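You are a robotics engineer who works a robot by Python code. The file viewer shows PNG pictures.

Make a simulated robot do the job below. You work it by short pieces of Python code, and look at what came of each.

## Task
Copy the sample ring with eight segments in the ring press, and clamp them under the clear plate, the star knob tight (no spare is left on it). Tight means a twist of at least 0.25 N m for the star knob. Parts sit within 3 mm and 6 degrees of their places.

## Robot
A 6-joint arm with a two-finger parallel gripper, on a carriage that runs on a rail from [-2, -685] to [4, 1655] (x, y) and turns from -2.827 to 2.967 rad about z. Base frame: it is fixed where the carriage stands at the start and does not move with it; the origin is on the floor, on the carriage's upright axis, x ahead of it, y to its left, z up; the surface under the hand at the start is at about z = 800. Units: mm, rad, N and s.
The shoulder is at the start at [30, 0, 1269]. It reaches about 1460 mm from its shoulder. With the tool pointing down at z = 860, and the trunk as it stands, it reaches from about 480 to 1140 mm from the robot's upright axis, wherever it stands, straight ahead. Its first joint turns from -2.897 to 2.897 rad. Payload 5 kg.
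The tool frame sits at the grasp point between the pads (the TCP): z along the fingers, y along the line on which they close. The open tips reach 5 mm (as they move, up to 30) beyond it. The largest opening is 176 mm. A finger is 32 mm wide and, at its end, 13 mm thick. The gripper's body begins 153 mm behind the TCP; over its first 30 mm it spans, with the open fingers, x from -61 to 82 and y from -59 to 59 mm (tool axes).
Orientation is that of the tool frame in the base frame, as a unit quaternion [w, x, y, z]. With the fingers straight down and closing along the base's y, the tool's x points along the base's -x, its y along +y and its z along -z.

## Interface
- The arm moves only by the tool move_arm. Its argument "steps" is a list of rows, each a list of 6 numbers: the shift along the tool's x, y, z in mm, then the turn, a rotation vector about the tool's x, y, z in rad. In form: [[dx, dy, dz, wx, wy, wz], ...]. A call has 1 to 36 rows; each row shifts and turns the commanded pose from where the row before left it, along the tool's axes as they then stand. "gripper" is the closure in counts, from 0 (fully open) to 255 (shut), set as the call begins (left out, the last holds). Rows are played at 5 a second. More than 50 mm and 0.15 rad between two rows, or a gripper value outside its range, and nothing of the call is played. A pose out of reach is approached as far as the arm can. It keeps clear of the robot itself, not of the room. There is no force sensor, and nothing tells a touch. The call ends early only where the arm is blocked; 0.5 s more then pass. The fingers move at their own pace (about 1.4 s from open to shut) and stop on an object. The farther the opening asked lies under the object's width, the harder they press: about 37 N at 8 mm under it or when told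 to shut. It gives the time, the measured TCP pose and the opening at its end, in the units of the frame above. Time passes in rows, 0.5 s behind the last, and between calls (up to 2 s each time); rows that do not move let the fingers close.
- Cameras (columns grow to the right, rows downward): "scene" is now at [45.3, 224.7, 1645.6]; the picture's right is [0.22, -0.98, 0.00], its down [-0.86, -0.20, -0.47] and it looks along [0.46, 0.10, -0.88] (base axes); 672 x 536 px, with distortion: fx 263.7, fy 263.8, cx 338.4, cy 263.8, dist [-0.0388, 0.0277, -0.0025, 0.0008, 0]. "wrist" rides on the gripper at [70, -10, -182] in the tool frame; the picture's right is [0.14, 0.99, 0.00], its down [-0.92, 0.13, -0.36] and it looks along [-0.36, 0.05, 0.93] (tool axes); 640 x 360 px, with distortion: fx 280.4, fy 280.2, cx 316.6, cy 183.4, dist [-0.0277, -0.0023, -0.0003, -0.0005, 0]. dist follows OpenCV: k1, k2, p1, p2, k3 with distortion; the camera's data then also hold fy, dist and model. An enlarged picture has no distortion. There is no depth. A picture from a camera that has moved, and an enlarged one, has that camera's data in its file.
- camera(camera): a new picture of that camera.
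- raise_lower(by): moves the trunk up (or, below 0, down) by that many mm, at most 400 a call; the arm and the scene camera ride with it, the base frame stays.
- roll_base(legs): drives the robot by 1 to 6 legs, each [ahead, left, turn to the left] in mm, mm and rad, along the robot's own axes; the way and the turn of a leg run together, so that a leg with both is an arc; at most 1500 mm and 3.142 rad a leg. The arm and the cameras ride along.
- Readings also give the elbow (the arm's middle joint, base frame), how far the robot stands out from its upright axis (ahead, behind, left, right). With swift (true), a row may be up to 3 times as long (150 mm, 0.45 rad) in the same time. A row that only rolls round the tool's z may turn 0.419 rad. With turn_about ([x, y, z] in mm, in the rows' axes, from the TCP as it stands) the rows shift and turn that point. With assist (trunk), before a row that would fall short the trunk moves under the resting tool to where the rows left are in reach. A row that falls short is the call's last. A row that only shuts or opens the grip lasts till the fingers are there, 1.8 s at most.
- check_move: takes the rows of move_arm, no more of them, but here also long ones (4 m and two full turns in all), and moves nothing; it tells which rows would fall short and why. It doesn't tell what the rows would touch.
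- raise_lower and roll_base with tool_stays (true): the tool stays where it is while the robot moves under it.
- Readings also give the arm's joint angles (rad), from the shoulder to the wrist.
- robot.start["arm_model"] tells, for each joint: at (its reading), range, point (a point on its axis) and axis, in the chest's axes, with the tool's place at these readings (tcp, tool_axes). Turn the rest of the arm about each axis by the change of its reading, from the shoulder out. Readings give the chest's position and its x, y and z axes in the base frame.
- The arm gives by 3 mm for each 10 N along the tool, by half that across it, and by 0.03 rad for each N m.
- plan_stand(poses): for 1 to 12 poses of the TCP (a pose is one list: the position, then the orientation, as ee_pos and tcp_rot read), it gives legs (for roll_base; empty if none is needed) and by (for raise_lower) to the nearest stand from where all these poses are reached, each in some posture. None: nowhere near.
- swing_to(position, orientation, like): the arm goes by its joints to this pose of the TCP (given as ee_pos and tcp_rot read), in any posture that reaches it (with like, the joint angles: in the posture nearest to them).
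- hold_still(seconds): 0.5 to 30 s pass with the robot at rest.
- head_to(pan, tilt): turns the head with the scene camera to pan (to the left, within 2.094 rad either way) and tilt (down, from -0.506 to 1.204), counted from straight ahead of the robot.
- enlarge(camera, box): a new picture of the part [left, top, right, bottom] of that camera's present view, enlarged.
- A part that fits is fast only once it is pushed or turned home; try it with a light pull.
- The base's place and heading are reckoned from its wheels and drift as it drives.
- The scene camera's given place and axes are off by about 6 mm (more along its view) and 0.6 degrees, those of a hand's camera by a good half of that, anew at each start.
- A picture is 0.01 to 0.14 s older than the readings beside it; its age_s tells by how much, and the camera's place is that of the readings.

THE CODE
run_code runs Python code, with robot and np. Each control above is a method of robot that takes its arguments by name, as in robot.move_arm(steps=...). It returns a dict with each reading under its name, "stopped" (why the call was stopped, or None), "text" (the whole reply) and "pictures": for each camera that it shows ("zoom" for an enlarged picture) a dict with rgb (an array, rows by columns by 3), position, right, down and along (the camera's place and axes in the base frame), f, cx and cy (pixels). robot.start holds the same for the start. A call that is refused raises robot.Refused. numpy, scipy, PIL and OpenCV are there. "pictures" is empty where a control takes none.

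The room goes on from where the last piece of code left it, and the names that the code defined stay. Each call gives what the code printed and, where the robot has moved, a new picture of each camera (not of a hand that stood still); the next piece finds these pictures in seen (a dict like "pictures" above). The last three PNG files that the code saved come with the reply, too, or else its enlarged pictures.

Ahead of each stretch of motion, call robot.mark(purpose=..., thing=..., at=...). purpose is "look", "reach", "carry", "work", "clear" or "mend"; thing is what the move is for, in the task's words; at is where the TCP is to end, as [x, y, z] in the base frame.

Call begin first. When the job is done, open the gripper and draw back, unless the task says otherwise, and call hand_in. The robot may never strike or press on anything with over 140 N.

Request:
begin()

```text
The code runs in /workdir/runs/start0.
time: 0.0
ee_pos: [683.7, -22.8, 1145.6]
tcp_rot: [0.0, -0.001, 1.0, 0.0]
grip_width: 175.9
joint angles: [0.035, 0.473, 0.0, 2.023, 0.0, 0.646, -0.035]
elbow: [364.7, -13.0, 1826.9]
trunk travel left (down, up): [-236.0, 114.0]
robot x, y, heading: [-2.3, 0.8, -0.0]
stands out: [745.0, 247.0, 1885.0, 916.0]
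chest position: [-0.8, -0.4, 1268.9]
chest axes: [[1.0, 0.0, 0.0], [0.0, 1.0, 0.0], [0.0, 0.0, 1.0]]
head pan, tilt: [0.222, 1.084]
at 0 s; pictures: scene, wrist
```

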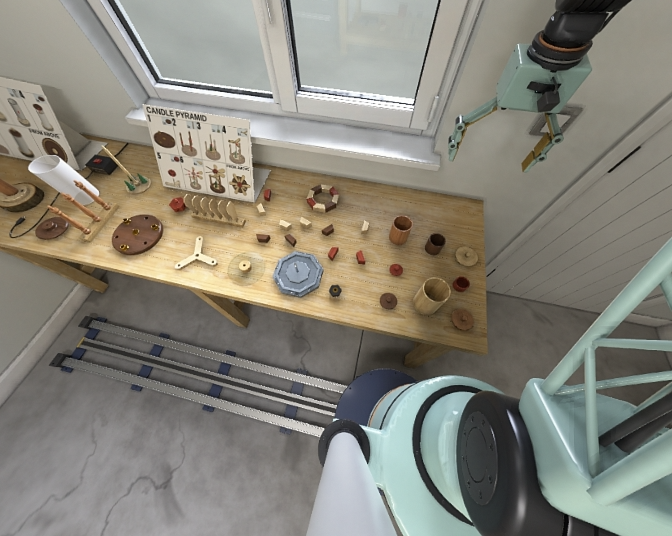

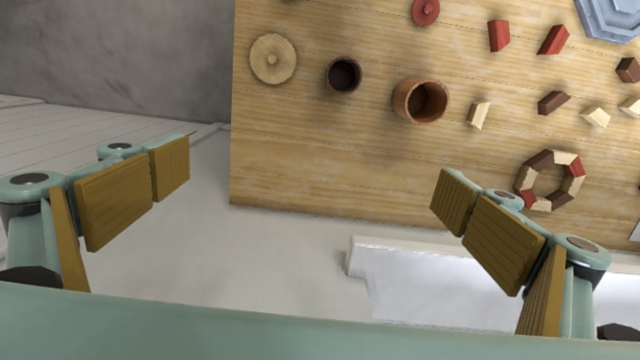

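```python
import numpy as np, cv2
from PIL import Image
print(robot.start.keys())
print(robot.start['arm_model'])
for k,v in robot.start['pictures'].items():
    print(k,{a:b for a,b in v.items() if a!='rgb'})
r=robot.enlarge(camera='scene',box=[215,170,400,320])
print(r['text'])
z=r['pictures']['zoom']; print({a:b for a,b in z.items() if a!='rgb'}, z['rgb'].shape)
Image.fromarray(z['rgb']).save('a.png')
r=robot.enlarge(camera='scene',box=[290,170,360,226])
Image.fromarray(r['pictures']['zoom']['rgb']).save('b.png')
r=robot.enlarge(camera='scene',box=[220,230,350,320])
Image.fromarray(r['pictures']['zoom']['rgb']).save('c.png')
```

```text
dict_keys(['stopped', 'text', 'time', 'ee_pos', 'tcp_rot', 'grip_width', 'joint angles', 'elbow', 'trunk travel left (down, up)', 'robot x, y, heading', 'stands out', 'chest position', 'chest axes', 'head pan, tilt', 'pictures', 'arm_model'])
{'at': [0.03578, 0.47246, 0.0, 2.02336, 0.0, 0.64577, -0.03578], 'range': [[-2.86234, 2.86234], [-1.46608, 2.05949], [0.0, 0.0], [0.03491, 2.56563], [-2.86234, 2.86234], [-2.00713, 2.00713], [-3.00197, 3.00197]], 'point': [[30.0, 0.0, -178.0], [30.0, 0.0, 0.0], [118.7, -3.2, 173.5], [365.5, -12.0, 557.9], [492.0, -16.5, 464.8], [684.4, -23.4, 209.3], [684.3, -23.4, 139.3]], 'axis': [[0.0, 0.0, -1.0], [0.0358, 0.9994, 0.0], [0.0, 0.0, 0.0], [0.0358, 0.9994, 0.0], [0.6014, -0.0215, -0.7987], [0.0357, 0.9994, -0.0001], [0.0, -0.0001, -1.0]], 'slides': [False, False, False, False, False, False, False], 'tcp': [684.3, -23.4, -123.7], 'tool_axes': [[-1.0, 0.0, 0.0], [0.0, 1.0, -0.0001], [0.0, -0.0001, -1.0]]}
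scene {'position': array([  45.3,  224.7, 1645.6]), 'right': array([ 0.2206, -0.9754,  0.    ]), 'down': array([-0.8619, -0.195 , -0.4681]), 'along': array([ 0.4566,  0.1033, -0.8837]), 'f': 263.7, 'cx': 338.4, 'cy': 263.8, 'fy': 263.8, 'dist': array([-0.0388,  0.0277, -0.0025,  0.0008,  0.    ]), 'model': 'radial', 'age_s': 0.022}
wrist {'position': array([ 614.8,  -33.1, 1325.5]), 'right': array([-1.385e-01,  9.904e-01,  8.000e-04]), 'down': array([0.9227, 0.1288, 0.3634]), 'along': array([ 0.3598,  0.051 , -0.9316]), 'f': 280.4, 'cx': 316.6, 'cy': 183.4, 'fy': 280.2, 'dist': array([-0.0277, -0.0023, -0.0003, -0.0005,  0.    ]), 'model': 'radial', 'age_s': 0.033}
3.55 times; it has an f, cx and cy of its own
{'position': array([  45.3,  224.7, 1645.6]), 'right': array([ 0.2206, -0.9754,  0.    ]), 'down': array([-0.8619, -0.195 , -0.4681]), 'along': array([ 0.4566,  0.1033, -0.8837]), 'f': 936.5, 'cx': 447.6, 'cy': 335.3, 'age_s': 0.022} (538, 672, 3)
at 0 s; pictures: a.png, b.png, c.png
```

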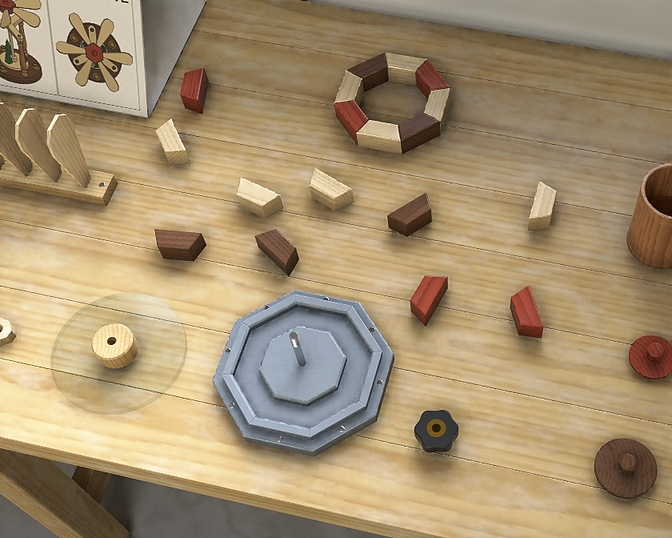

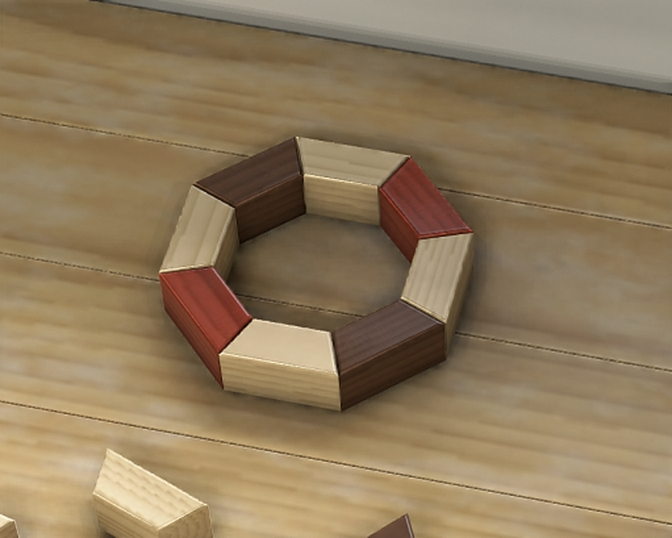

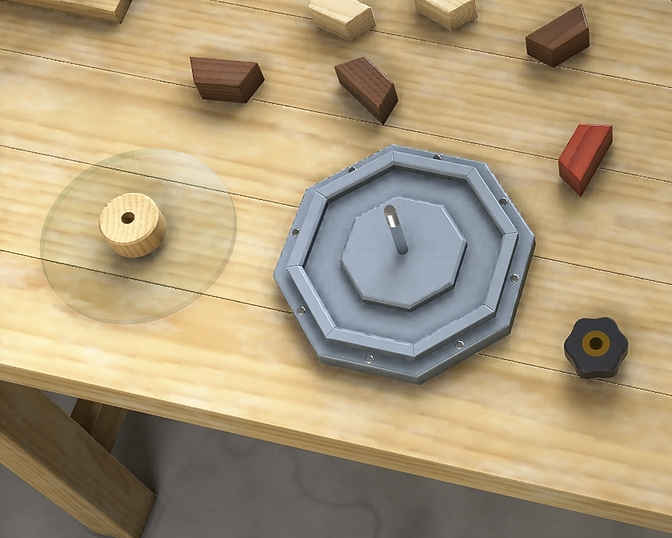

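```python
def zoom(box,name,cam='scene',scale=1.5):
    r=robot.enlarge(camera=cam,box=box); z=r['pictures']['zoom']
    im=Image.fromarray(z['rgb']); 
    if name: im.resize((int(im.width*scale),int(im.height*scale)),Image.LANCZOS).save(name)
    return z
zp=zoom([265,245,335,301],'a.png')
zk=zoom([315,275,355,307],'b.png')
zc=zoom([220,245,275,289],'c.png')
for z in (zp,zk,zc): print({a:b for a,b in z.items() if a in('f','cx','cy')})
```

```text
{'f': 2516.9, 'cx': 704.2, 'cy': 180.1}
{'f': 4089.3, 'cx': 389.0, 'cy': -154.3}
{'f': 3171.2, 'cx': 1436.2, 'cy': 228.5}
at 0 s; pictures: a.png, b.png, c.png
```

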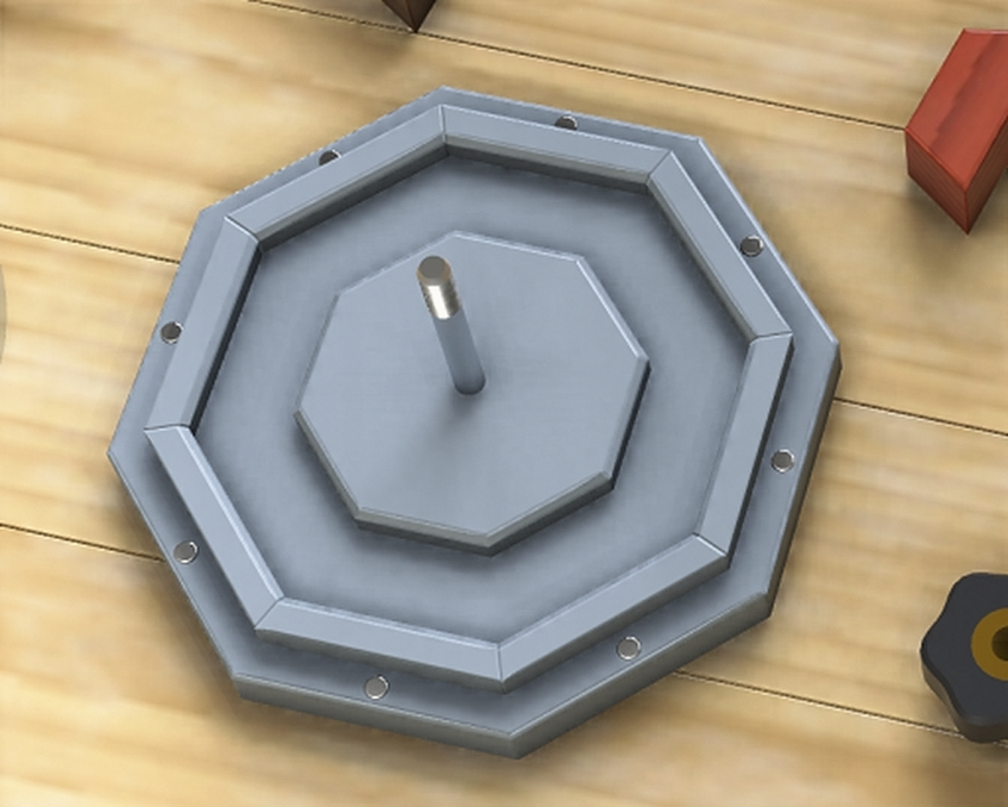

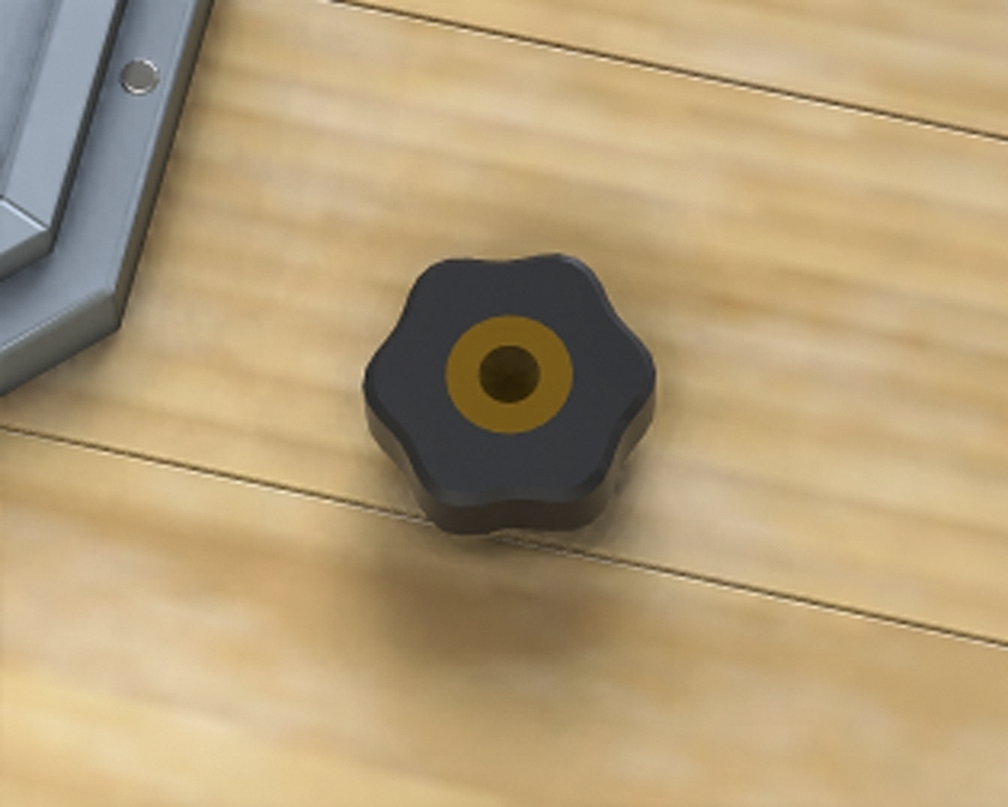

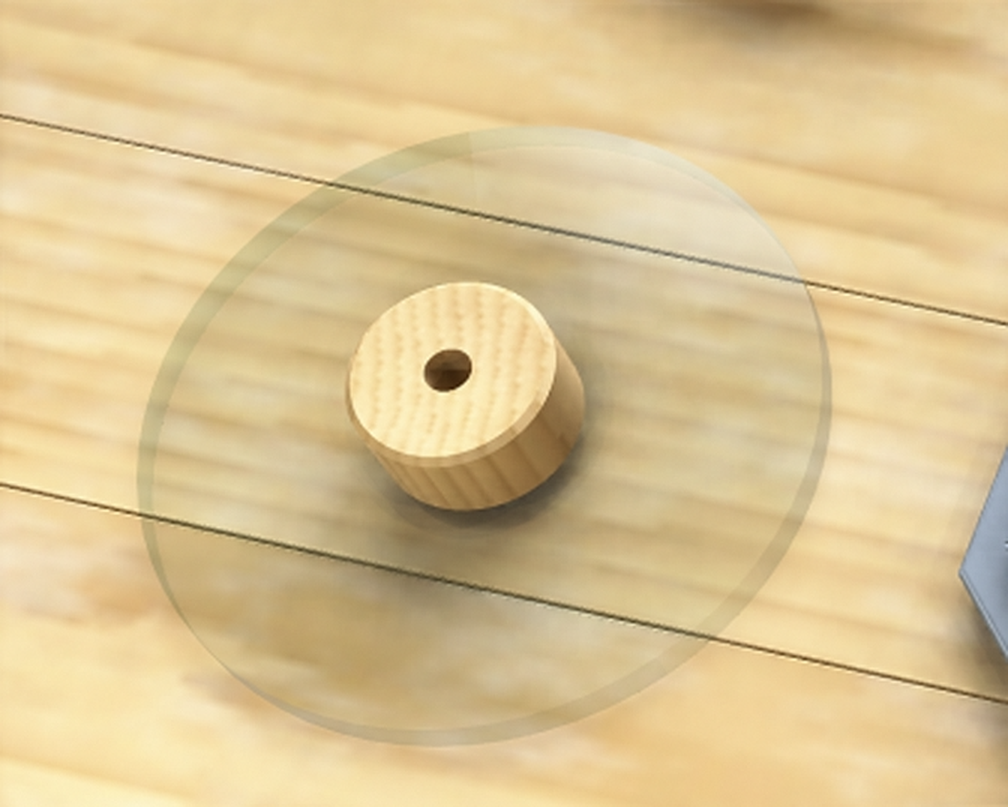

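```python
def ray(p,u,v):
    u=float(u);v=float(v)
    if 'dist' in p and p.get('dist') is not None:
        K=np.array([[p['f'],0,p['cx']],[0,p.get('fy',p['f']),p['cy']],[0,0,1.]])
        x,y=cv2.undistortPoints(np.array([[[u,v]]]),K,np.array(p['dist'],float))[0,0]
    else: x=(u-p['cx'])/p['f']; y=(v-p['cy'])/p['f']
    d=x*np.array(p['right'])+y*np.array(p['down'])+np.array(p['along'])
    return np.array(p['position'],float),d/np.linalg.norm(d)
def onz(p,u,v,z):
    o,d=ray(p,u,v); return o+d*(z-o[2])/d[2]
def proj(p,P):
    P=np.atleast_2d(P)-np.array(p['position']); 
    c=np.stack([P@np.array(p['right']),P@np.array(p['down']),P@np.array(p['along'])],1)
    x=c[:,0]/c[:,2]; y=c[:,1]/c[:,2]
    if 'dist' in p and p.get('dist') is not None:
        k1,k2,p1,p2,k3=p['dist']; r2=x*x+y*y; f=1+k1*r2+k2*r2**2+k3*r2**3
        x,y=x*f+2*p1*x*y+p2*(r2+2*x*x), y*f+p1*(r2+2*y*y)+2*p2*x*y
    return np.stack([x*p['f']+p['cx'],y*p.get('fy',p['f'])+p['cy']],1)
def tri(*rays):
    A=np.zeros((3,3));b=np.zeros(3)
    for o,d in rays:
        M=np.eye(3)-np.outer(d,d);A+=M;b+=M@o
    X=np.linalg.solve(A,b)
    return X,[round(float(np.linalg.norm(np.cross(X-o,d))),2) for o,d in rays]
np.set_printoptions(precision=2,suppress=True,linewidth=150)
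zs=zoom([290,170,360,226],'a.png')
zw=zoom([500,140,620,215],'b.png','wrist')
zw2=zoom([470,0,640,140],'c.png','wrist')
for z in (zw,zw2): print({a:b for a,b in z.items() if a in('f','cx','cy')},z['rgb'].shape)
```

```text
{'f': 1284.4, 'cx': -830.7, 'cy': 207.0} (358, 640, 3)
{'f': 659.2, 'cx': -184.0, 'cy': 461.3} (358, 640, 3)
at 0 s; pictures: a.png, b.png, c.png
```

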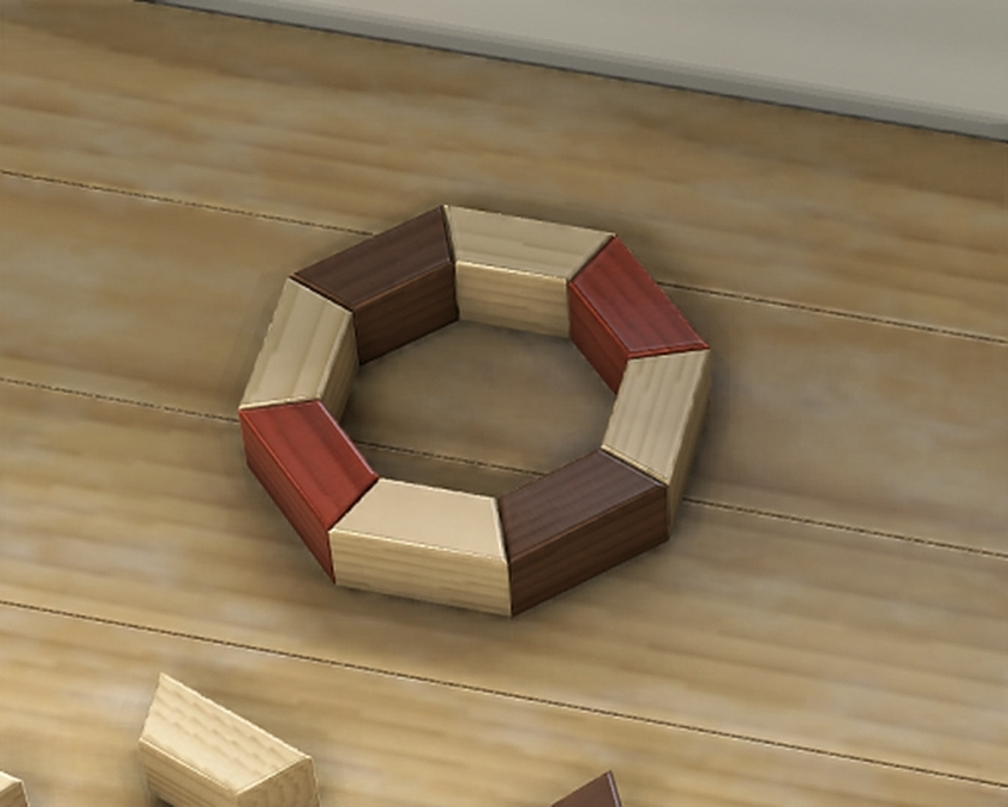

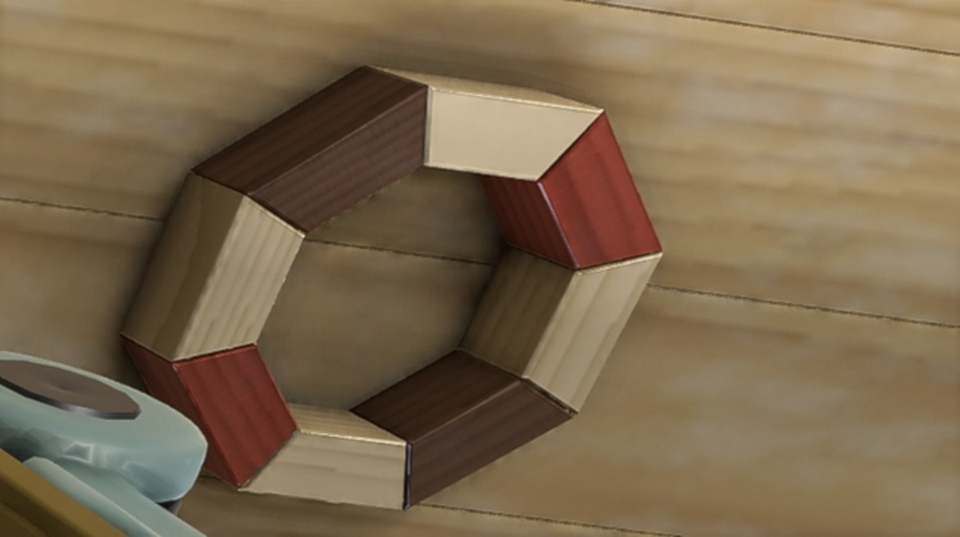

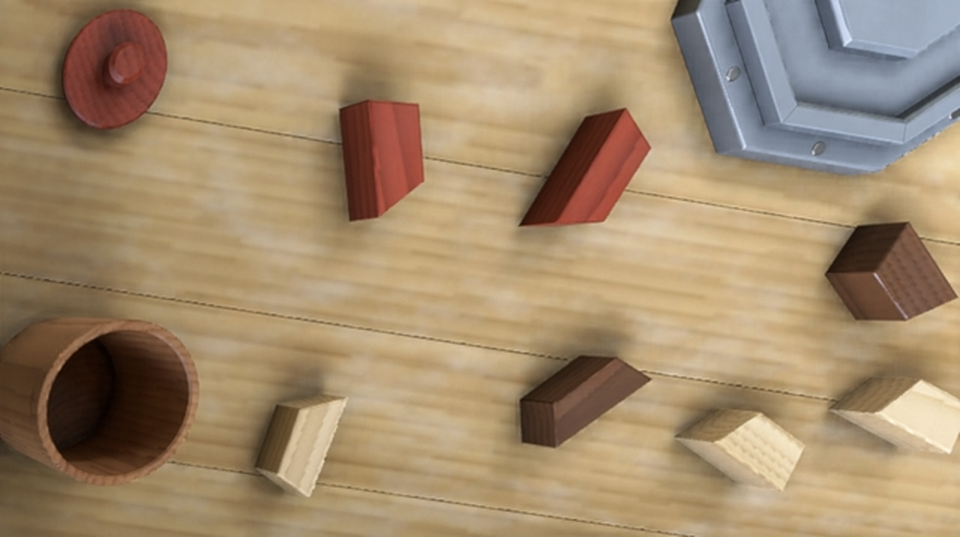

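```python
def R15(p,u,v,s=1.5): return ray(p,(u+0.5)/s-0.5,(v+0.5)/s-0.5)
S=dict(A=(445,205),B=(615,235),C=(711,349),D=(668,486),E=(510,561),F=(330,530),G=(239,410),H=(292,277),Eb=(512,616),Db=(668,539),
 Ei=(498,498),Fi=(380,478),Gi=(321,400),Hi=(352,311),Ai=(455,262),Bi=(569,282),Ci=(628,358),Di=(601,448))
W=dict(E=(428,86),F=(604,111),G=(662,254),H=(577,413),A=(407,509),B=(240,489),C=(174,361),D=(247,195),Eb=(364,66),Db=(193,171),
 Ei=(425,165),Fi=(539,180),Gi=(578,270),Hi=(524,377),Ai=(408,443),Bi=(298,430),Ci=(256,345),Di=(304,235))
P={}
for k in S:
    P[k],e=tri(R15(zs,*S[k]),R15(zw,*W[k])); print(k,P[k],e)
o='ABCDEFGH'
print([round(np.linalg.norm(P[o[i]]-P[o[(i+1)%8]]),1) for i in range(8)])
print([round(np.linalg.norm(P[o[i]+'i']-P[o[(i+1)%8]+'i']),1) for i in range(8)])
```

```text
A [800.95 468.   841.02] [4.83, 4.83]
B [801.18 418.21 840.87] [4.43, 4.43]
C [765.53 382.33 841.98] [3.74, 3.74]
D [717.54 383.7  839.68] [3.24, 3.24]
E [683.17 419.48 838.52] [3.67, 3.67]
F [683.58 470.16 837.  ] [3.98, 3.98]
G [719.42 506.32 836.13] [4.25, 4.25]
H [766.88 503.93 838.81] [4.88, 4.88]
Eb [683.06 420.07 815.9 ] [3.22, 3.22]
Db [717.19 383.85 818.41] [2.97, 2.97]
Ei [703.53 428.06 838.76] [3.59, 3.59]
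Fi [703.73 461.47 837.64] [3.94, 3.94]
Gi [726.66 484.52 837.57] [4.32, 4.32]
Hi [758.53 484.07 838.78] [4.77, 4.77]
Ai [781.67 460.08 839.94] [4.76, 4.76]
Bi [781.59 426.92 840.42] [4.32, 4.32]
Ci [758.61 404.45 840.14] [3.94, 3.94]
Di [726.6  404.58 839.03] [3.7, 3.7]
[np.float64(49.8), np.float64(50.6), np.float64(48.1), np.float64(49.6), np.float64(50.7), np.float64(50.9), np.float64(47.6), np.float64(49.6)]
[np.float64(33.2), np.float64(32.1), np.float64(32.0), np.float64(32.9), np.float64(33.4), np.float64(32.5), np.float64(31.9), np.float64(33.4)]
at 0 s; pictures: none, as the robot has not moved
```

```python
segpx=dict(R3=(267,194),L1=(261,210),L2=(286,225),L3=(305,222),D1=(263,239),D2=(291,240),D3=(327,229),L4=(365,227),R1=(333,254),R2=(360,257))
Z={}
tiles=[]
for k,(u,v) in segpx.items():
    z=zoom([u-15,v-12,u+15,v+12],None); Z[k]=z
    im=z['rgb'].copy(); cv2.putText(im,k,(10,40),0,1.2,(0,0,255),2); tiles.append(im)
    print(k,z['f'],z['cx'],z['cy'],im.shape)
def sheet(tiles,n,name):
    t=list(tiles)
    while len(t)%n: t.append(np.zeros_like(t[0]))
    Image.fromarray(np.vstack([np.hstack(t[i:i+n]) for i in range(0,len(t),n)])).save(name)
sheet(tiles[:4],2,'a.png');sheet(tiles[4:8],2,'b.png');sheet(tiles[8:],2,'c.png')
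```

```text
R3 4089.3 1448.2 1354.1 (538, 672, 3)
L1 4089.3 1541.7 1105.2 (538, 672, 3)
L2 4089.3 1150.6 870.9 (538, 672, 3)
L3 4089.3 854.9 917.0 (538, 672, 3)
D1 4089.3 1510.3 654.0 (538, 672, 3)
D2 4089.3 1072.5 638.0 (538, 672, 3)
D3 4089.3 512.5 808.2 (538, 672, 3)
L4 4089.3 -76.3 838.9 (538, 672, 3)
R1 4089.3 419.7 420.4 (538, 672, 3)
R2 4089.3 0.5 374.3 (538, 672, 3)
at 0 s; pictures: a.png, b.png, c.png
```

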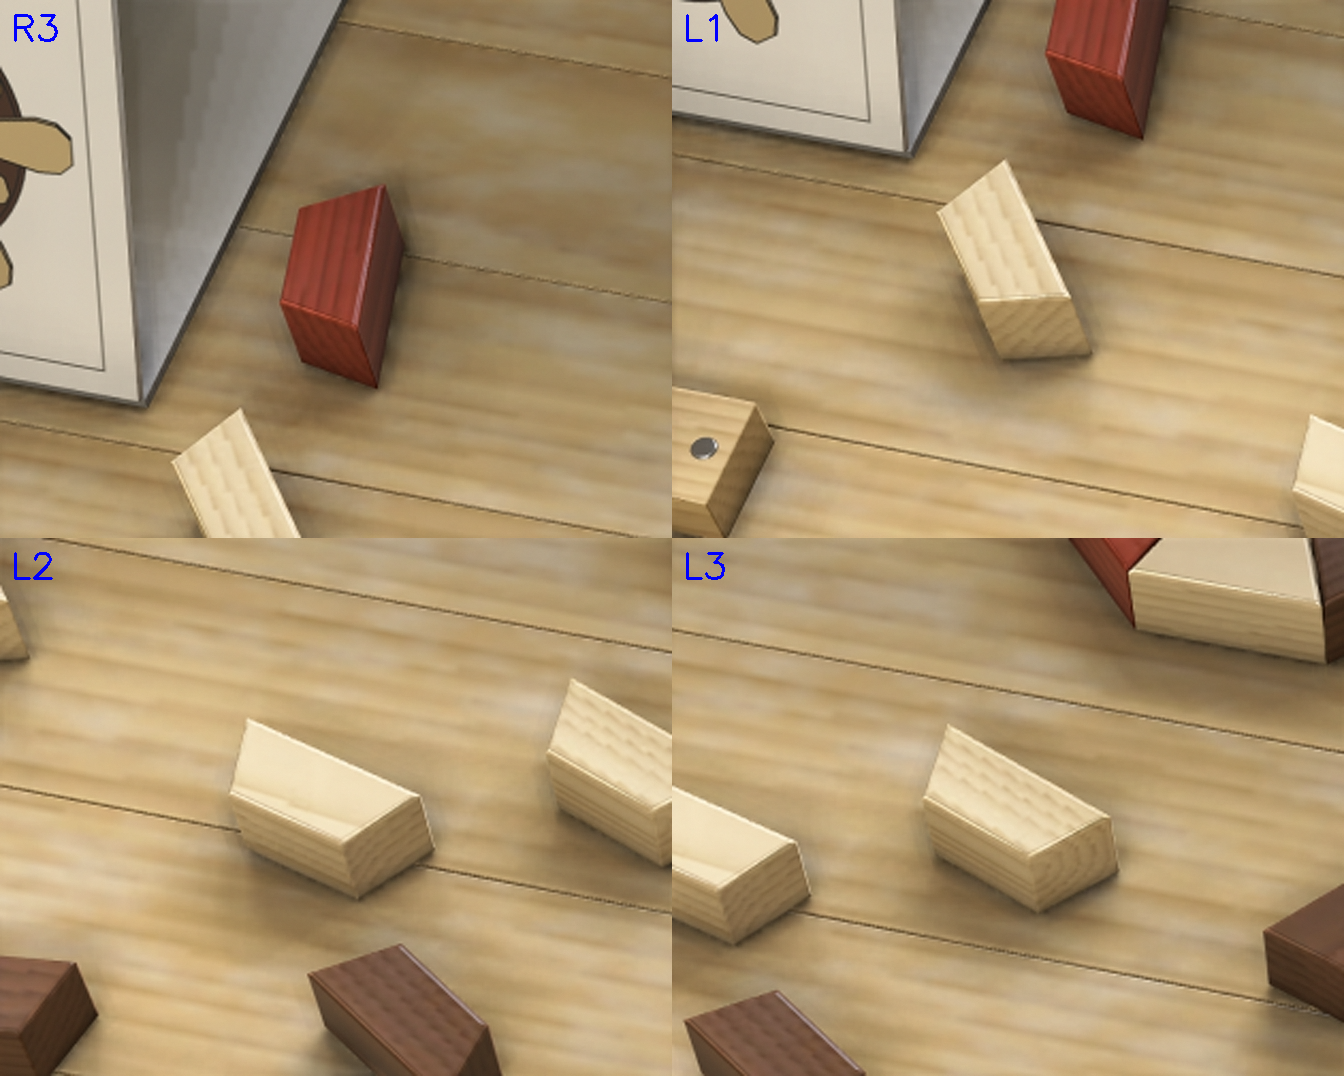

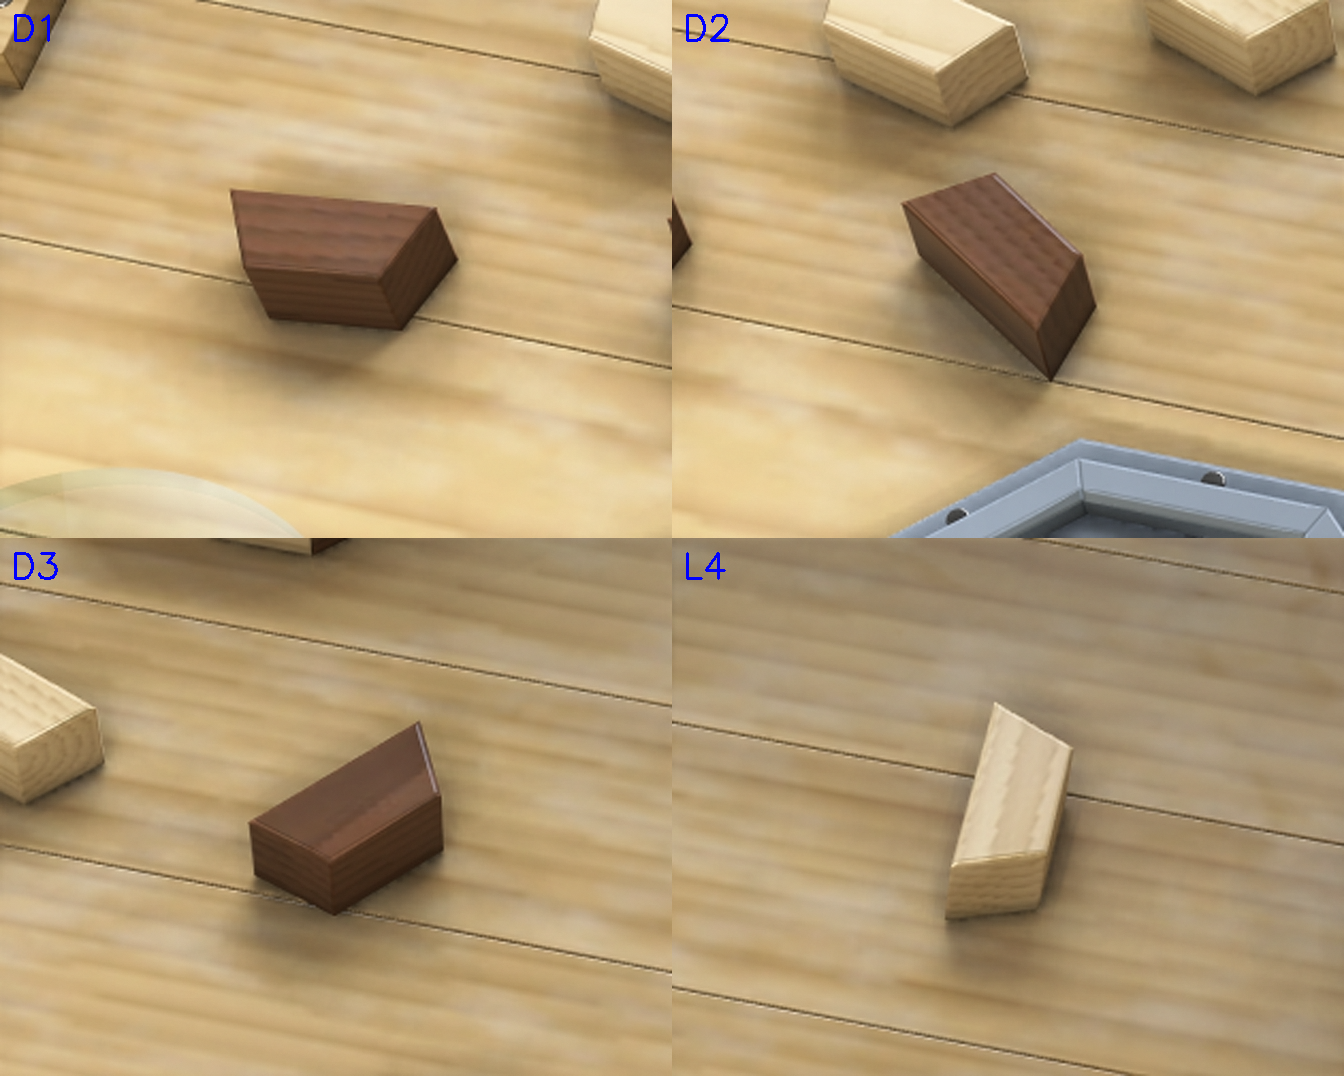

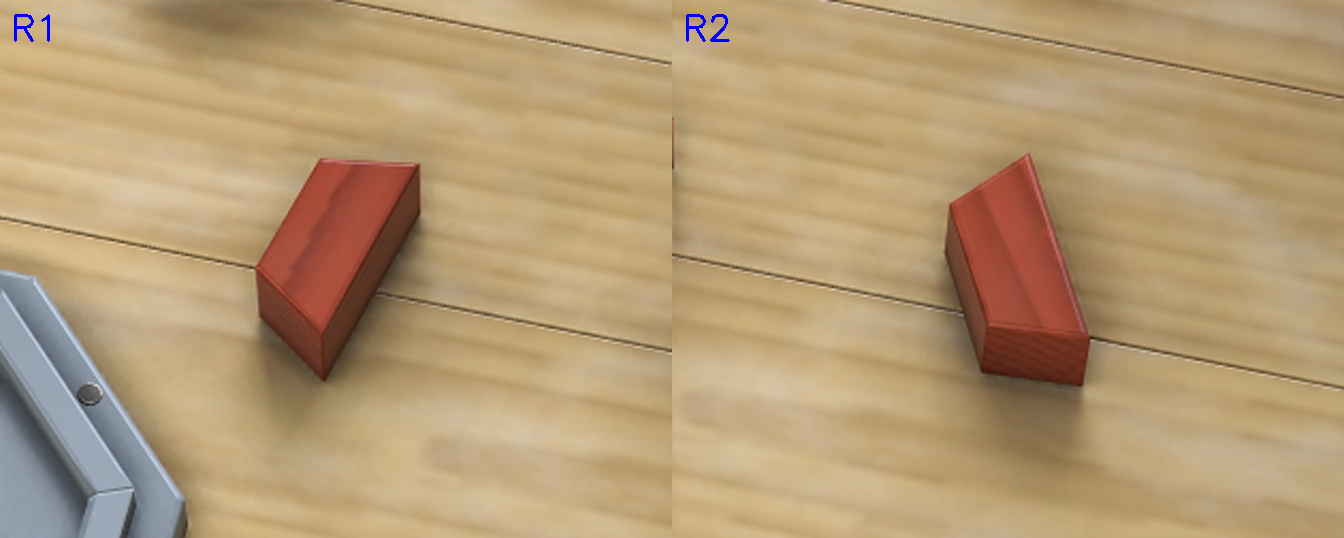

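```python
C=dict(
R3=((0,0),[(385,185),(357,327),(299,208),(280,301)],(1,(377,388))),
L1=((672,0),[(1006,159),(1070,296),(937,211),(978,298)],(1,(1091,354))),
L2=((0,538),[(248,718),(420,797),(230,793),(344,843)],(3,(358,899))),
L3=((672,538),[(948,724),(1110,817),(923,797),(1029,856)],(3,(1039,912))),
D1=((0,0),[(230,190),(436,208),(245,267),(381,279)],(3,(402,331))),
D2=((672,0),[(902,204),(1038,332),(995,173),(1082,255)],(1,(1051,381))),
D3=((0,538),[(249,824),(419,721),(331,859),(441,795)],(2,(334,915))),
L4=((672,538),[(995,702),(952,866),(1073,748),(1046,855)],(1,(946,918))),
R1=((0,0),[(420,164),(322,334),(320,158),(256,268)],(1,(325,381))),
R2=((672,0),[(1029,153),(1089,336),(949,205),(987,325)],(1,(1083,386))))
ZT=830
SEG0={}
def height(p,top,uv):
    o,d=ray(p,*uv); t=((top[:2]-o[:2])@d[:2])/(d[:2]@d[:2]); return top[2]-(o+t*d)[2]
for k,(off,pts,(bi,b)) in C.items():
    Q=np.array([onz(Z[k],u-off[0],v-off[1],ZT) for u,v in pts])
    mo=(Q[0]+Q[1])/2; mi=(Q[2]+Q[3])/2
    e=(Q[1]-Q[0])+(Q[3]-Q[2]); e/=np.linalg.norm(e); n=np.array([-e[1],e[0],0]); 
    if n@(mo-mi)<0:n=-n
    SEG0[k]=((mo+mi)/2,np.degrees(np.arctan2(n[1],n[0])))
    print(k,(mo+mi)/2,'out dir %.1f'%SEG0[k][1],'Lo %.1f Li %.1f W %.1f skew %.1f H %.1f'%(np.linalg.norm(Q[1]-Q[0]),np.linalg.norm(Q[3]-Q[2]),n@(mo-mi),e@(mo-mi),height(Z[k],Q[bi],(b[0]-off[0],b[1]-off[1]))))
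def on15(p,u,v,z,s=1.5): return onz(p,(u+0.5)/s-0.5,(v+0.5)/s-0.5,z)
def octfit(Q):
    Q=np.array(Q)[:,:2]; c=Q.mean(0); d=Q-c; a=np.arctan2(d[:,1],d[:,0]); r=np.hypot(*d.T)
    return c, r.mean()*np.cos(np.pi/8), r.std(), np.degrees(np.angle(np.exp(8j*a).sum())/8)+22.5
print('sample',octfit([on15(zs,*S[k],ZT) for k in 'ABCDEFGH']),octfit([on15(zs,*S[k+'i'],ZT) for k in 'ABCDEFGH']))
base=[(443,87),(699,138),(838,345),(768,598),(513,738),(235,680),(108,453),(200,213)]
rimo=[(441,103),(671,151),(793,336),(727,555),(502,681),(257,629),(144,430),(226,217)]
core=[(457,231),(582,257),(649,359),(612,474),(490,541),(356,513),(294,411),(337,294)]
for n,q,z in (('base',base,818),('rim',rimo,828),('core',core,826)): print(n,octfit([on15(zp,*p,z) for p in q]))
b=on15(zp,471,381,826); print('stud base',b,'top h',-height(zp,b,(433/1.5,270/1.5)))
print('knob',on15(zk,509,374,840),'hub',on15(zc,448,370,840))
```

```text
R3 [721.17 679.24 830.  ] out dir -78.7 Lo 49.3 Li 32.3 W 21.5 skew -0.2 H 23.4
L1 [641.11 676.41 830.  ] out dir -50.4 Lo 49.8 Li 31.6 W 21.1 skew 0.7 H 23.0
L2 [589.57 559.32 830.  ] out dir -15.1 Lo 50.7 Li 32.9 W 20.7 skew 0.0 H 23.3
L3 [617.   486.75 830.  ] out dir -21.2 Lo 50.6 Li 32.5 W 20.9 skew 0.3 H 23.4
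D1 [514.36 621.32 830.  ] out dir 6.8 Lo 50.4 Li 32.9 W 21.2 skew -0.3 H 22.6
D2 [532.24 515.53 830.  ] out dir 147.1 Lo 50.6 Li 32.6 W 21.4 skew 0.4 H 21.9
D3 [605.16 389.26 830.  ] out dir 49.1 Lo 51.1 Li 32.4 W 20.6 skew -0.7 H 24.0
L4 [647.02 255.44 830.  ] out dir 88.3 Lo 50.8 Li 33.0 W 21.4 skew -0.1 H 22.1
R1 [510.68 351.32 830.  ] out dir -103.3 Lo 50.6 Li 33.0 W 21.6 skew 0.0 H 22.5
R2 [514.41 250.72 830.  ] out dir -63.7 Lo 49.7 Li 32.4 W 21.8 skew -0.5 H 24.0
sample (array([755.11, 449.32]), np.float64(61.72859000262773), np.float64(0.3804469002672212), np.float64(44.80039090335171)) (array([755.25, 449.59]), np.float64(40.72620139842129), np.float64(0.28663888314586283), np.float64(0.017676087186238476))
base (array([407.14, 451.58]), np.float64(82.53370267698337), np.float64(0.2814742470322697), np.float64(44.88443379783946))
rim (array([406.88, 451.47]), np.float64(72.48655439860904), np.float64(0.2513873564489803), np.float64(44.7764910020956))
core (array([407.47, 451.51]), np.float64(39.35285781925674), np.float64(0.2559035398682395), np.float64(44.85860134033538))
stud base [408.   451.99 826.  ] top h 57.69190596363933
knob [364.87 307.82 840.  ] hub [383.92 635.63 840.  ]
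at 0 s; pictures: none, as the robot has not moved
```

```python
zg=zoom([435,40,605,185],'a.png')
zg1=zoom([435,95,510,170],'b.png')
zg2=zoom([505,105,580,180],'c.png')
r=robot.check_move(steps=[[683.7-365,308+22.8,1145.6-850,0,0,0]]); print(r['text'])
```

```text
every row is in reach
at 0 s; pictures: scene, wrist, a.png, b.png, c.png
```

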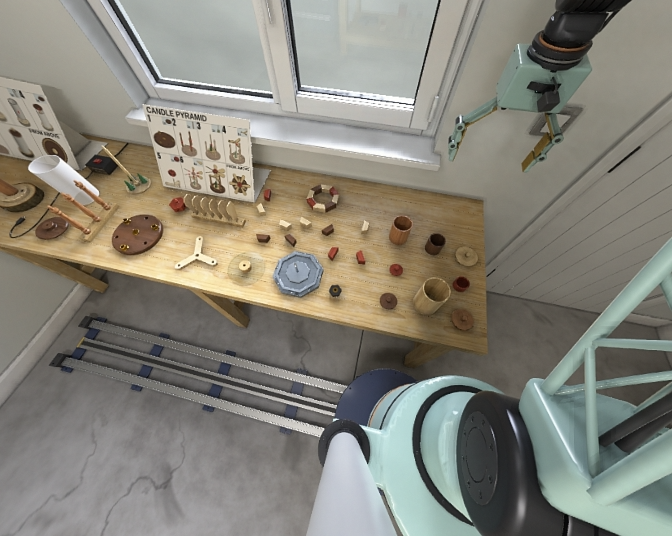

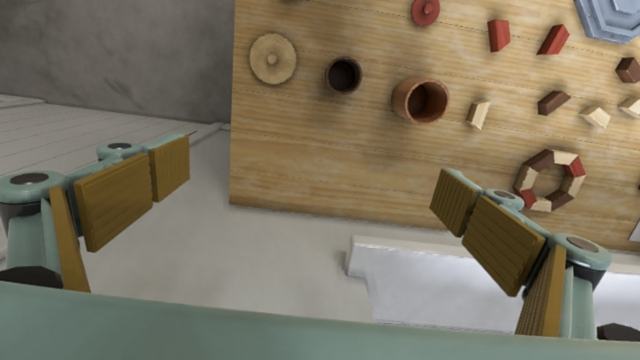

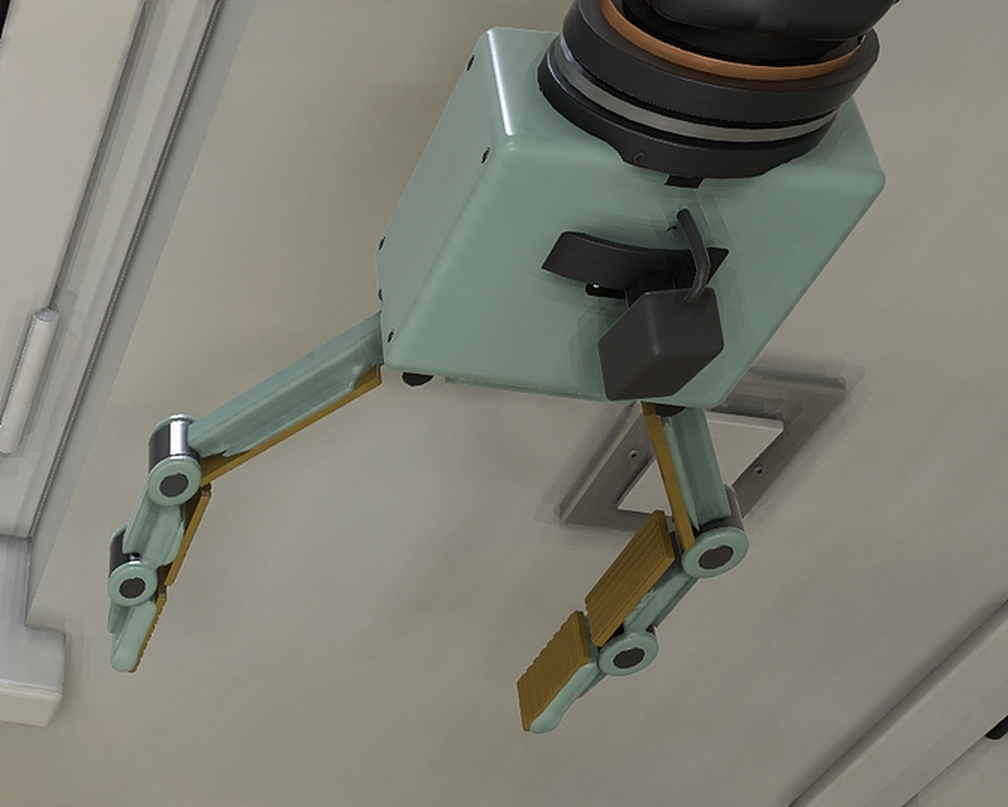

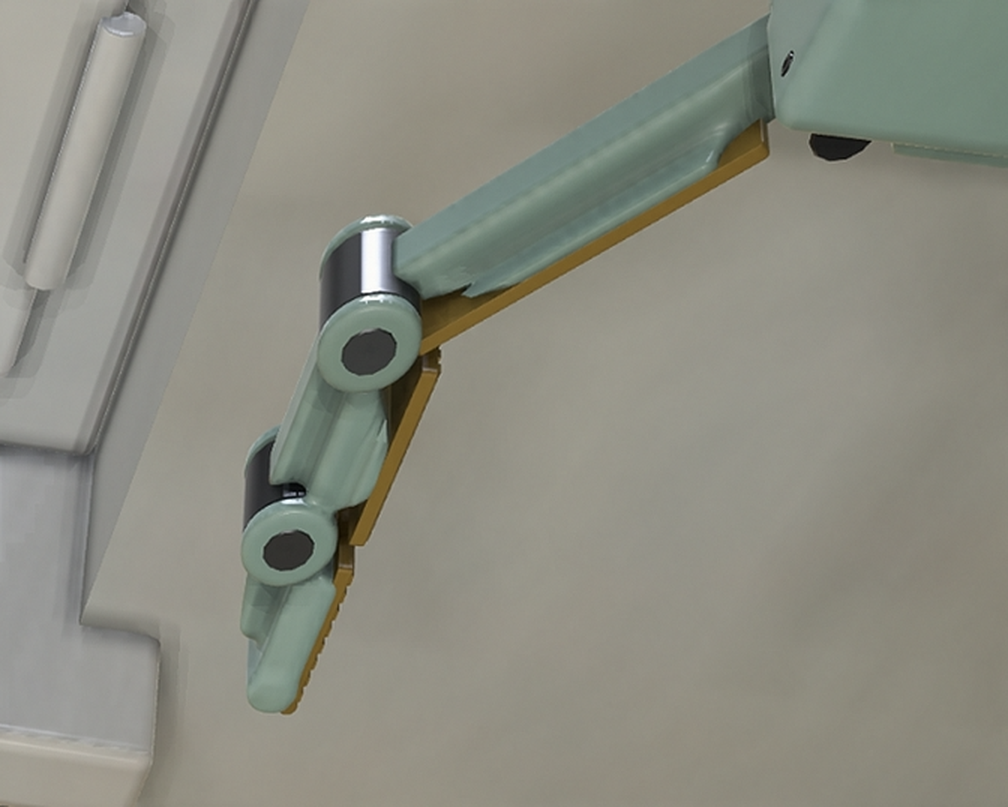

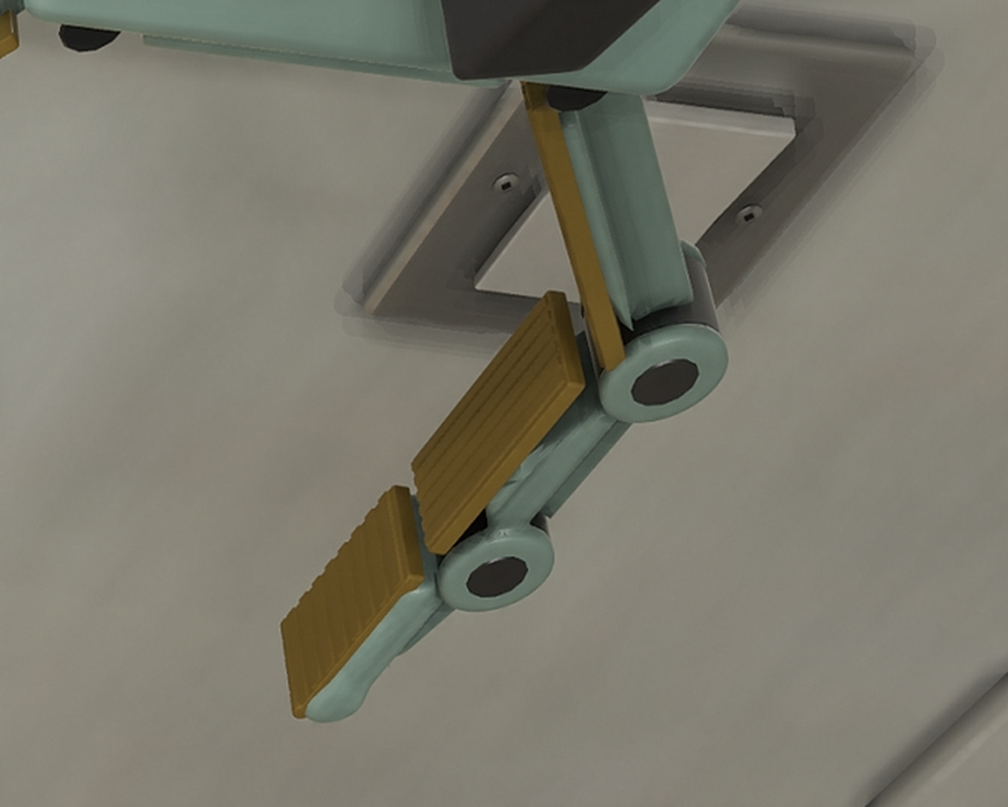

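```python
zf1=zoom([65,120,225,210],'a.png','wrist')
zf2=zoom([410,155,570,245],'b.png','wrist')
from scipy.spatial.transform import Rotation as Rot
def pose(r):
    q=r['tcp_rot']; return np.array(r['ee_pos'],float),Rot.from_quat([q[1],q[2],q[3],q[0]]).as_matrix()
st=robot.hold_still
p0,R0=pose(robot.start)
print(p0,R0)
w=robot.start['pictures']['wrist']
print(R0.T@(w['position']-p0),[np.round(R0.T@w[k],4).tolist() for k in('right','down','along')])
r=robot.camera(camera='wrist'); print(r.keys(), r['text'])
def ony(p,u,v,ax,val,pp=p0,RR=R0):
    o,d=R15(p,u,v); o=RR.T@(o-pp); d=RR.T@d; return o+d*(val-o[ax])/d[ax]
for n,(z,u,v) in dict(j2l=(zg1,368,352),j3l=(zg1,288,550),tipl=(zg1,288,712),j2r=(zg2,665,382),j3r=(zg2,497,576),tipr=(zg2,298,716),padr=(zg2,410,588)).items(): print(n,ony(z,u,v,0,16))
```

```text
[ 683.7  -22.8 1145.6] [[-1. -0.  0.]
 [-0.  1.  0.]
 [-0.  0. -1.]]
[  68.92  -10.16 -179.9 ] [[0.1365, 0.9907, -0.0008], [-0.923, 0.127, -0.3634], [-0.3599, 0.0503, 0.9316]]
dict_keys(['stopped', 'text', 'taken', 'pictures']) taken
j2l [  16.     94.03 -103.87]
j3l [ 16.    92.37 -53.7 ]
tipl [16.   75.81 -9.81]
j2r [  16.   -122.96 -104.78]
j3r [  16.   -121.93  -54.46]
tipr [  16.   -105.11   -9.97]
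padr [  16.   -106.92  -48.31]
at 0 s; pictures: a.png, b.png
```

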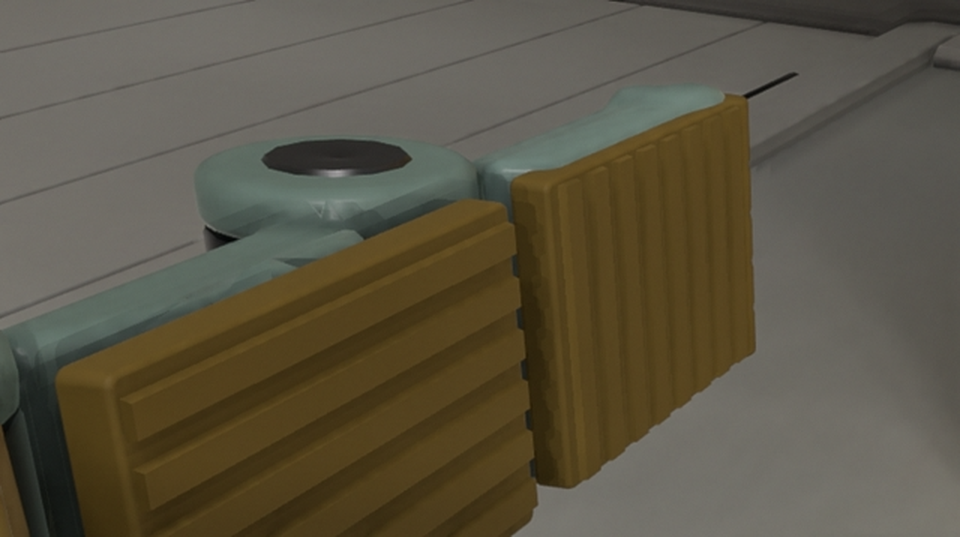

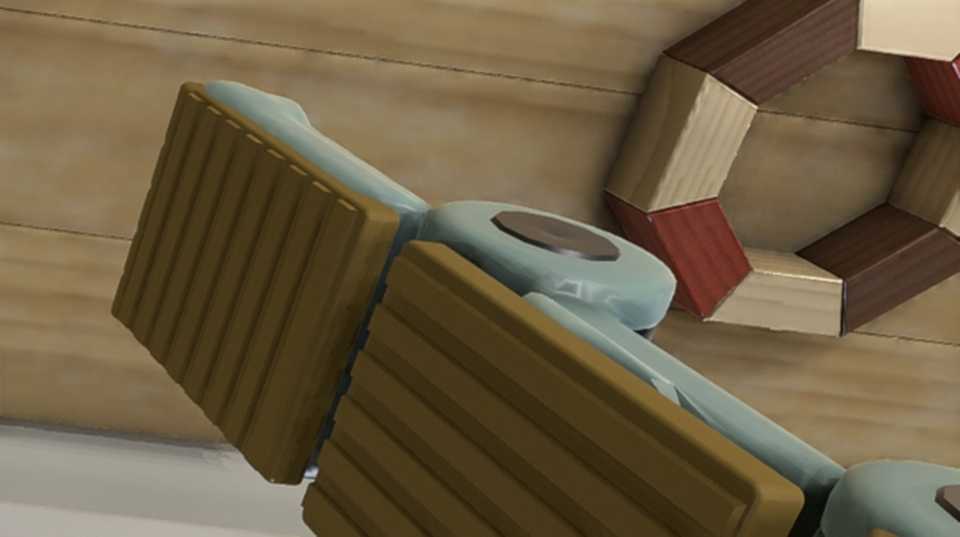

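```python
for n,(z,u,v,y) in dict(Lt=(zf1,745,97,-88),Lb=(zf1,754,351,-88),LBt=(zf1,550,184,-88),LBb=(zf1,570,488,-88),Rt=(zf2,185,83,88),Rb=(zf2,111,313,88),RBt=(zf2,367,213,88),RBb=(zf2,272,483,88)).items(): print(n,ony(z,u,v,1,y))
print(ony(zf1,337,157,0,16),ony(zf2,556,235,0,16))
print(robot.start['text'])
```

```text
Lt [ 21.12 -88.     1.13]
Lb [ -9.77 -88.     1.53]
LBt [ 21.56 -88.   -39.37]
LBb [ -8.33 -88.   -39.85]
Rt [18.94 88.   11.21]
Rb [-13.44  88.    11.52]
RBt [ 19.45  88.   -31.78]
RBb [-11.63  88.   -32.6 ]
[  16.   -117.62  -23.11] [ 16.   116.54 -20.56]
time: 0.0
ee_pos: [683.7, -22.8, 1145.6]
tcp_rot: [0.0, -0.001, 1.0, 0.0]
grip_width: 175.9
joint angles: [0.035, 0.473, 0.0, 2.023, 0.0, 0.646, -0.035]
elbow: [364.7, -13.0, 1826.9]
trunk travel left (down, up): [-236.0, 114.0]
robot x, y, heading: [-2.3, 0.8, -0.0]
stands out: [745.0, 247.0, 1885.0, 916.0]
chest position: [-0.8, -0.4, 1268.9]
chest axes: [[1.0, 0.0, 0.0], [0.0, 1.0, 0.0], [0.0, 0.0, 1.0]]
head pan, tilt: [0.222, 1.084]
at 0 s; pictures: none, as the robot has not moved
```

```python
from scipy.optimize import least_squares
def corr(p,x):
    # x: translation (camera axes, mm) and rotation (camera axes, rad)
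    Rc=np.stack([p['right'],p['down'],p['along']],1); U,_,Vt=np.linalg.svd(Rc); Rc=U@Vt
    q=dict(p); q['position']=np.array(p['position'])+Rc@x[:3]; Rn=Rc@Rot.from_rotvec(x[3:6]).as_matrix()
    q['right'],q['down'],q['along']=Rn.T; return q
def u15(uv,s=1.5): return (np.array(uv,float)+0.5)/s-0.5
OBS=[]  # (camera, picture, point name, uv)
for k in S:
    OBS.append(('s',zs,'S'+k,u15(S[k]))); OBS.append(('w',zw,'S'+k,u15(W[k])))
for k,(off,pts,(bi,b)) in C.items():
    for n,uv in zip(('o1','o2','i1','i2'),pts): OBS.append(('s',Z[k],k+n,np.array(uv,float)-off))
for n,uv in dict(R2o1=(380,217),R2o2=(368,100),R2i1=(423,181),R2i2=(419,104),R1o1=(554,225),R1o2=(627,108),R1i1=(603,222),R1i2=(651,148),
    D3o1=(652,379),D3o2=(555,447),D3i1=(617,357),D3i2=(553,404),L4o1=(309,497),L4o2=(347,397),L4i1=(274,475),L4i2=(299,410)).items(): OBS.append(('w',zw2,n,u15(uv)))
PADS=[(zf1,(745,97),1,-1,0),(zf1,(754,351),-1,-1,0),(zf1,(550,184),1,-1,1),(zf1,(570,488),-1,-1,1),(zf2,(185,83),1,1,0),(zf2,(111,313),-1,1,0),(zf2,(367,213),1,1,1),(zf2,(272,483),-1,1,1)]
names=sorted({o[2] for o in OBS})
X0=[]
for n in names:
    o=[o for o in OBS if o[2]==n][0]; X0.append(onz(o[1],*o[3],808 if n.endswith('b') else 830)[:2])
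def res(x):
    xs,xw=x[:6],x[6:12]; zt,h,pw,pz0,pz1=x[12:17]; XY=x[17:].reshape(-1,2); r=[]
    cache={}
    for c,p,n,uv in OBS:
        if id(p) not in cache: cache[id(p)]=corr(p,xs if c=='s' else xw)
        Pt=np.r_[XY[names.index(n)],zt-h if n.endswith('b') else zt]
        r+=list((proj(cache[id(p)],Pt)[0]-uv)/1.2)
    for p,uv,sx,sy,b in PADS:
        Pt=p0+R0@np.array([sx*pw,sy*88,pz1 if b else pz0]); r+=list((proj(corr(p,xw),Pt)[0]-u15(uv))/3)
    r+=list(xs[:3]/[4,4,8])+list(xs[3:]/0.007)+list(xw[:3]/[2.5,2.5,4])+list(xw[3:]/0.004)+[(pz0-5)/1]
    return np.array(r)
x0=np.r_[np.zeros(12),830,22,16,5,-36,np.ravel(X0)]
sol=least_squares(res,x0,x_scale='jac'); x=sol.x
cov=np.linalg.inv(sol.jac.T@sol.jac); sd=np.sqrt(np.diag(cov))
print(np.sqrt(np.mean(sol.fun**2)));print(x[:3],np.degrees(x[3:6]),x[6:9],np.degrees(x[9:12]),x[12:17]);print(sd[:17])
XY=dict(zip(names,x[17:].reshape(-1,2)))
for k in C: print(k,np.mean([XY[k+n] for n in('o1','o2','i1','i2')],0),np.linalg.norm(XY[k+'o1']-XY[k+'o2']))
XS,XW=x[:6].copy(),x[6:12].copy()
```

```text
0.4303378235950311
[-4.2   0.02 12.71] [-0.29 -0.6  -0.11] [1.03 5.24 0.69] [0.08 0.14 0.14] [819.21  22.5   15.55   5.09 -36.48]
[3.34 3.29 5.7  0.   0.   0.   0.61 0.62 1.02 0.   0.   0.   4.93 0.65 0.18 0.96 1.12]
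R3 [716.01 693.71] 48.96866433926306
L1 [636.52 690.65] 49.69880026421307
L2 [585.52 573.22] 50.7550202608335
L3 [612.89 500.75] 50.5677087503408
D1 [510.59 635.05] 50.48599404071213
D2 [528.64 529.18] 50.54265128073934
D3 [601.29 403.3 ] 50.586306553100606
L4 [643.02 270.22] 50.20613274580849
R1 [507.69 365.01] 50.39199553298972
R2 [511.58 264.76] 49.53753723138286
at 0 s; pictures: none, as the robot has not moved
```

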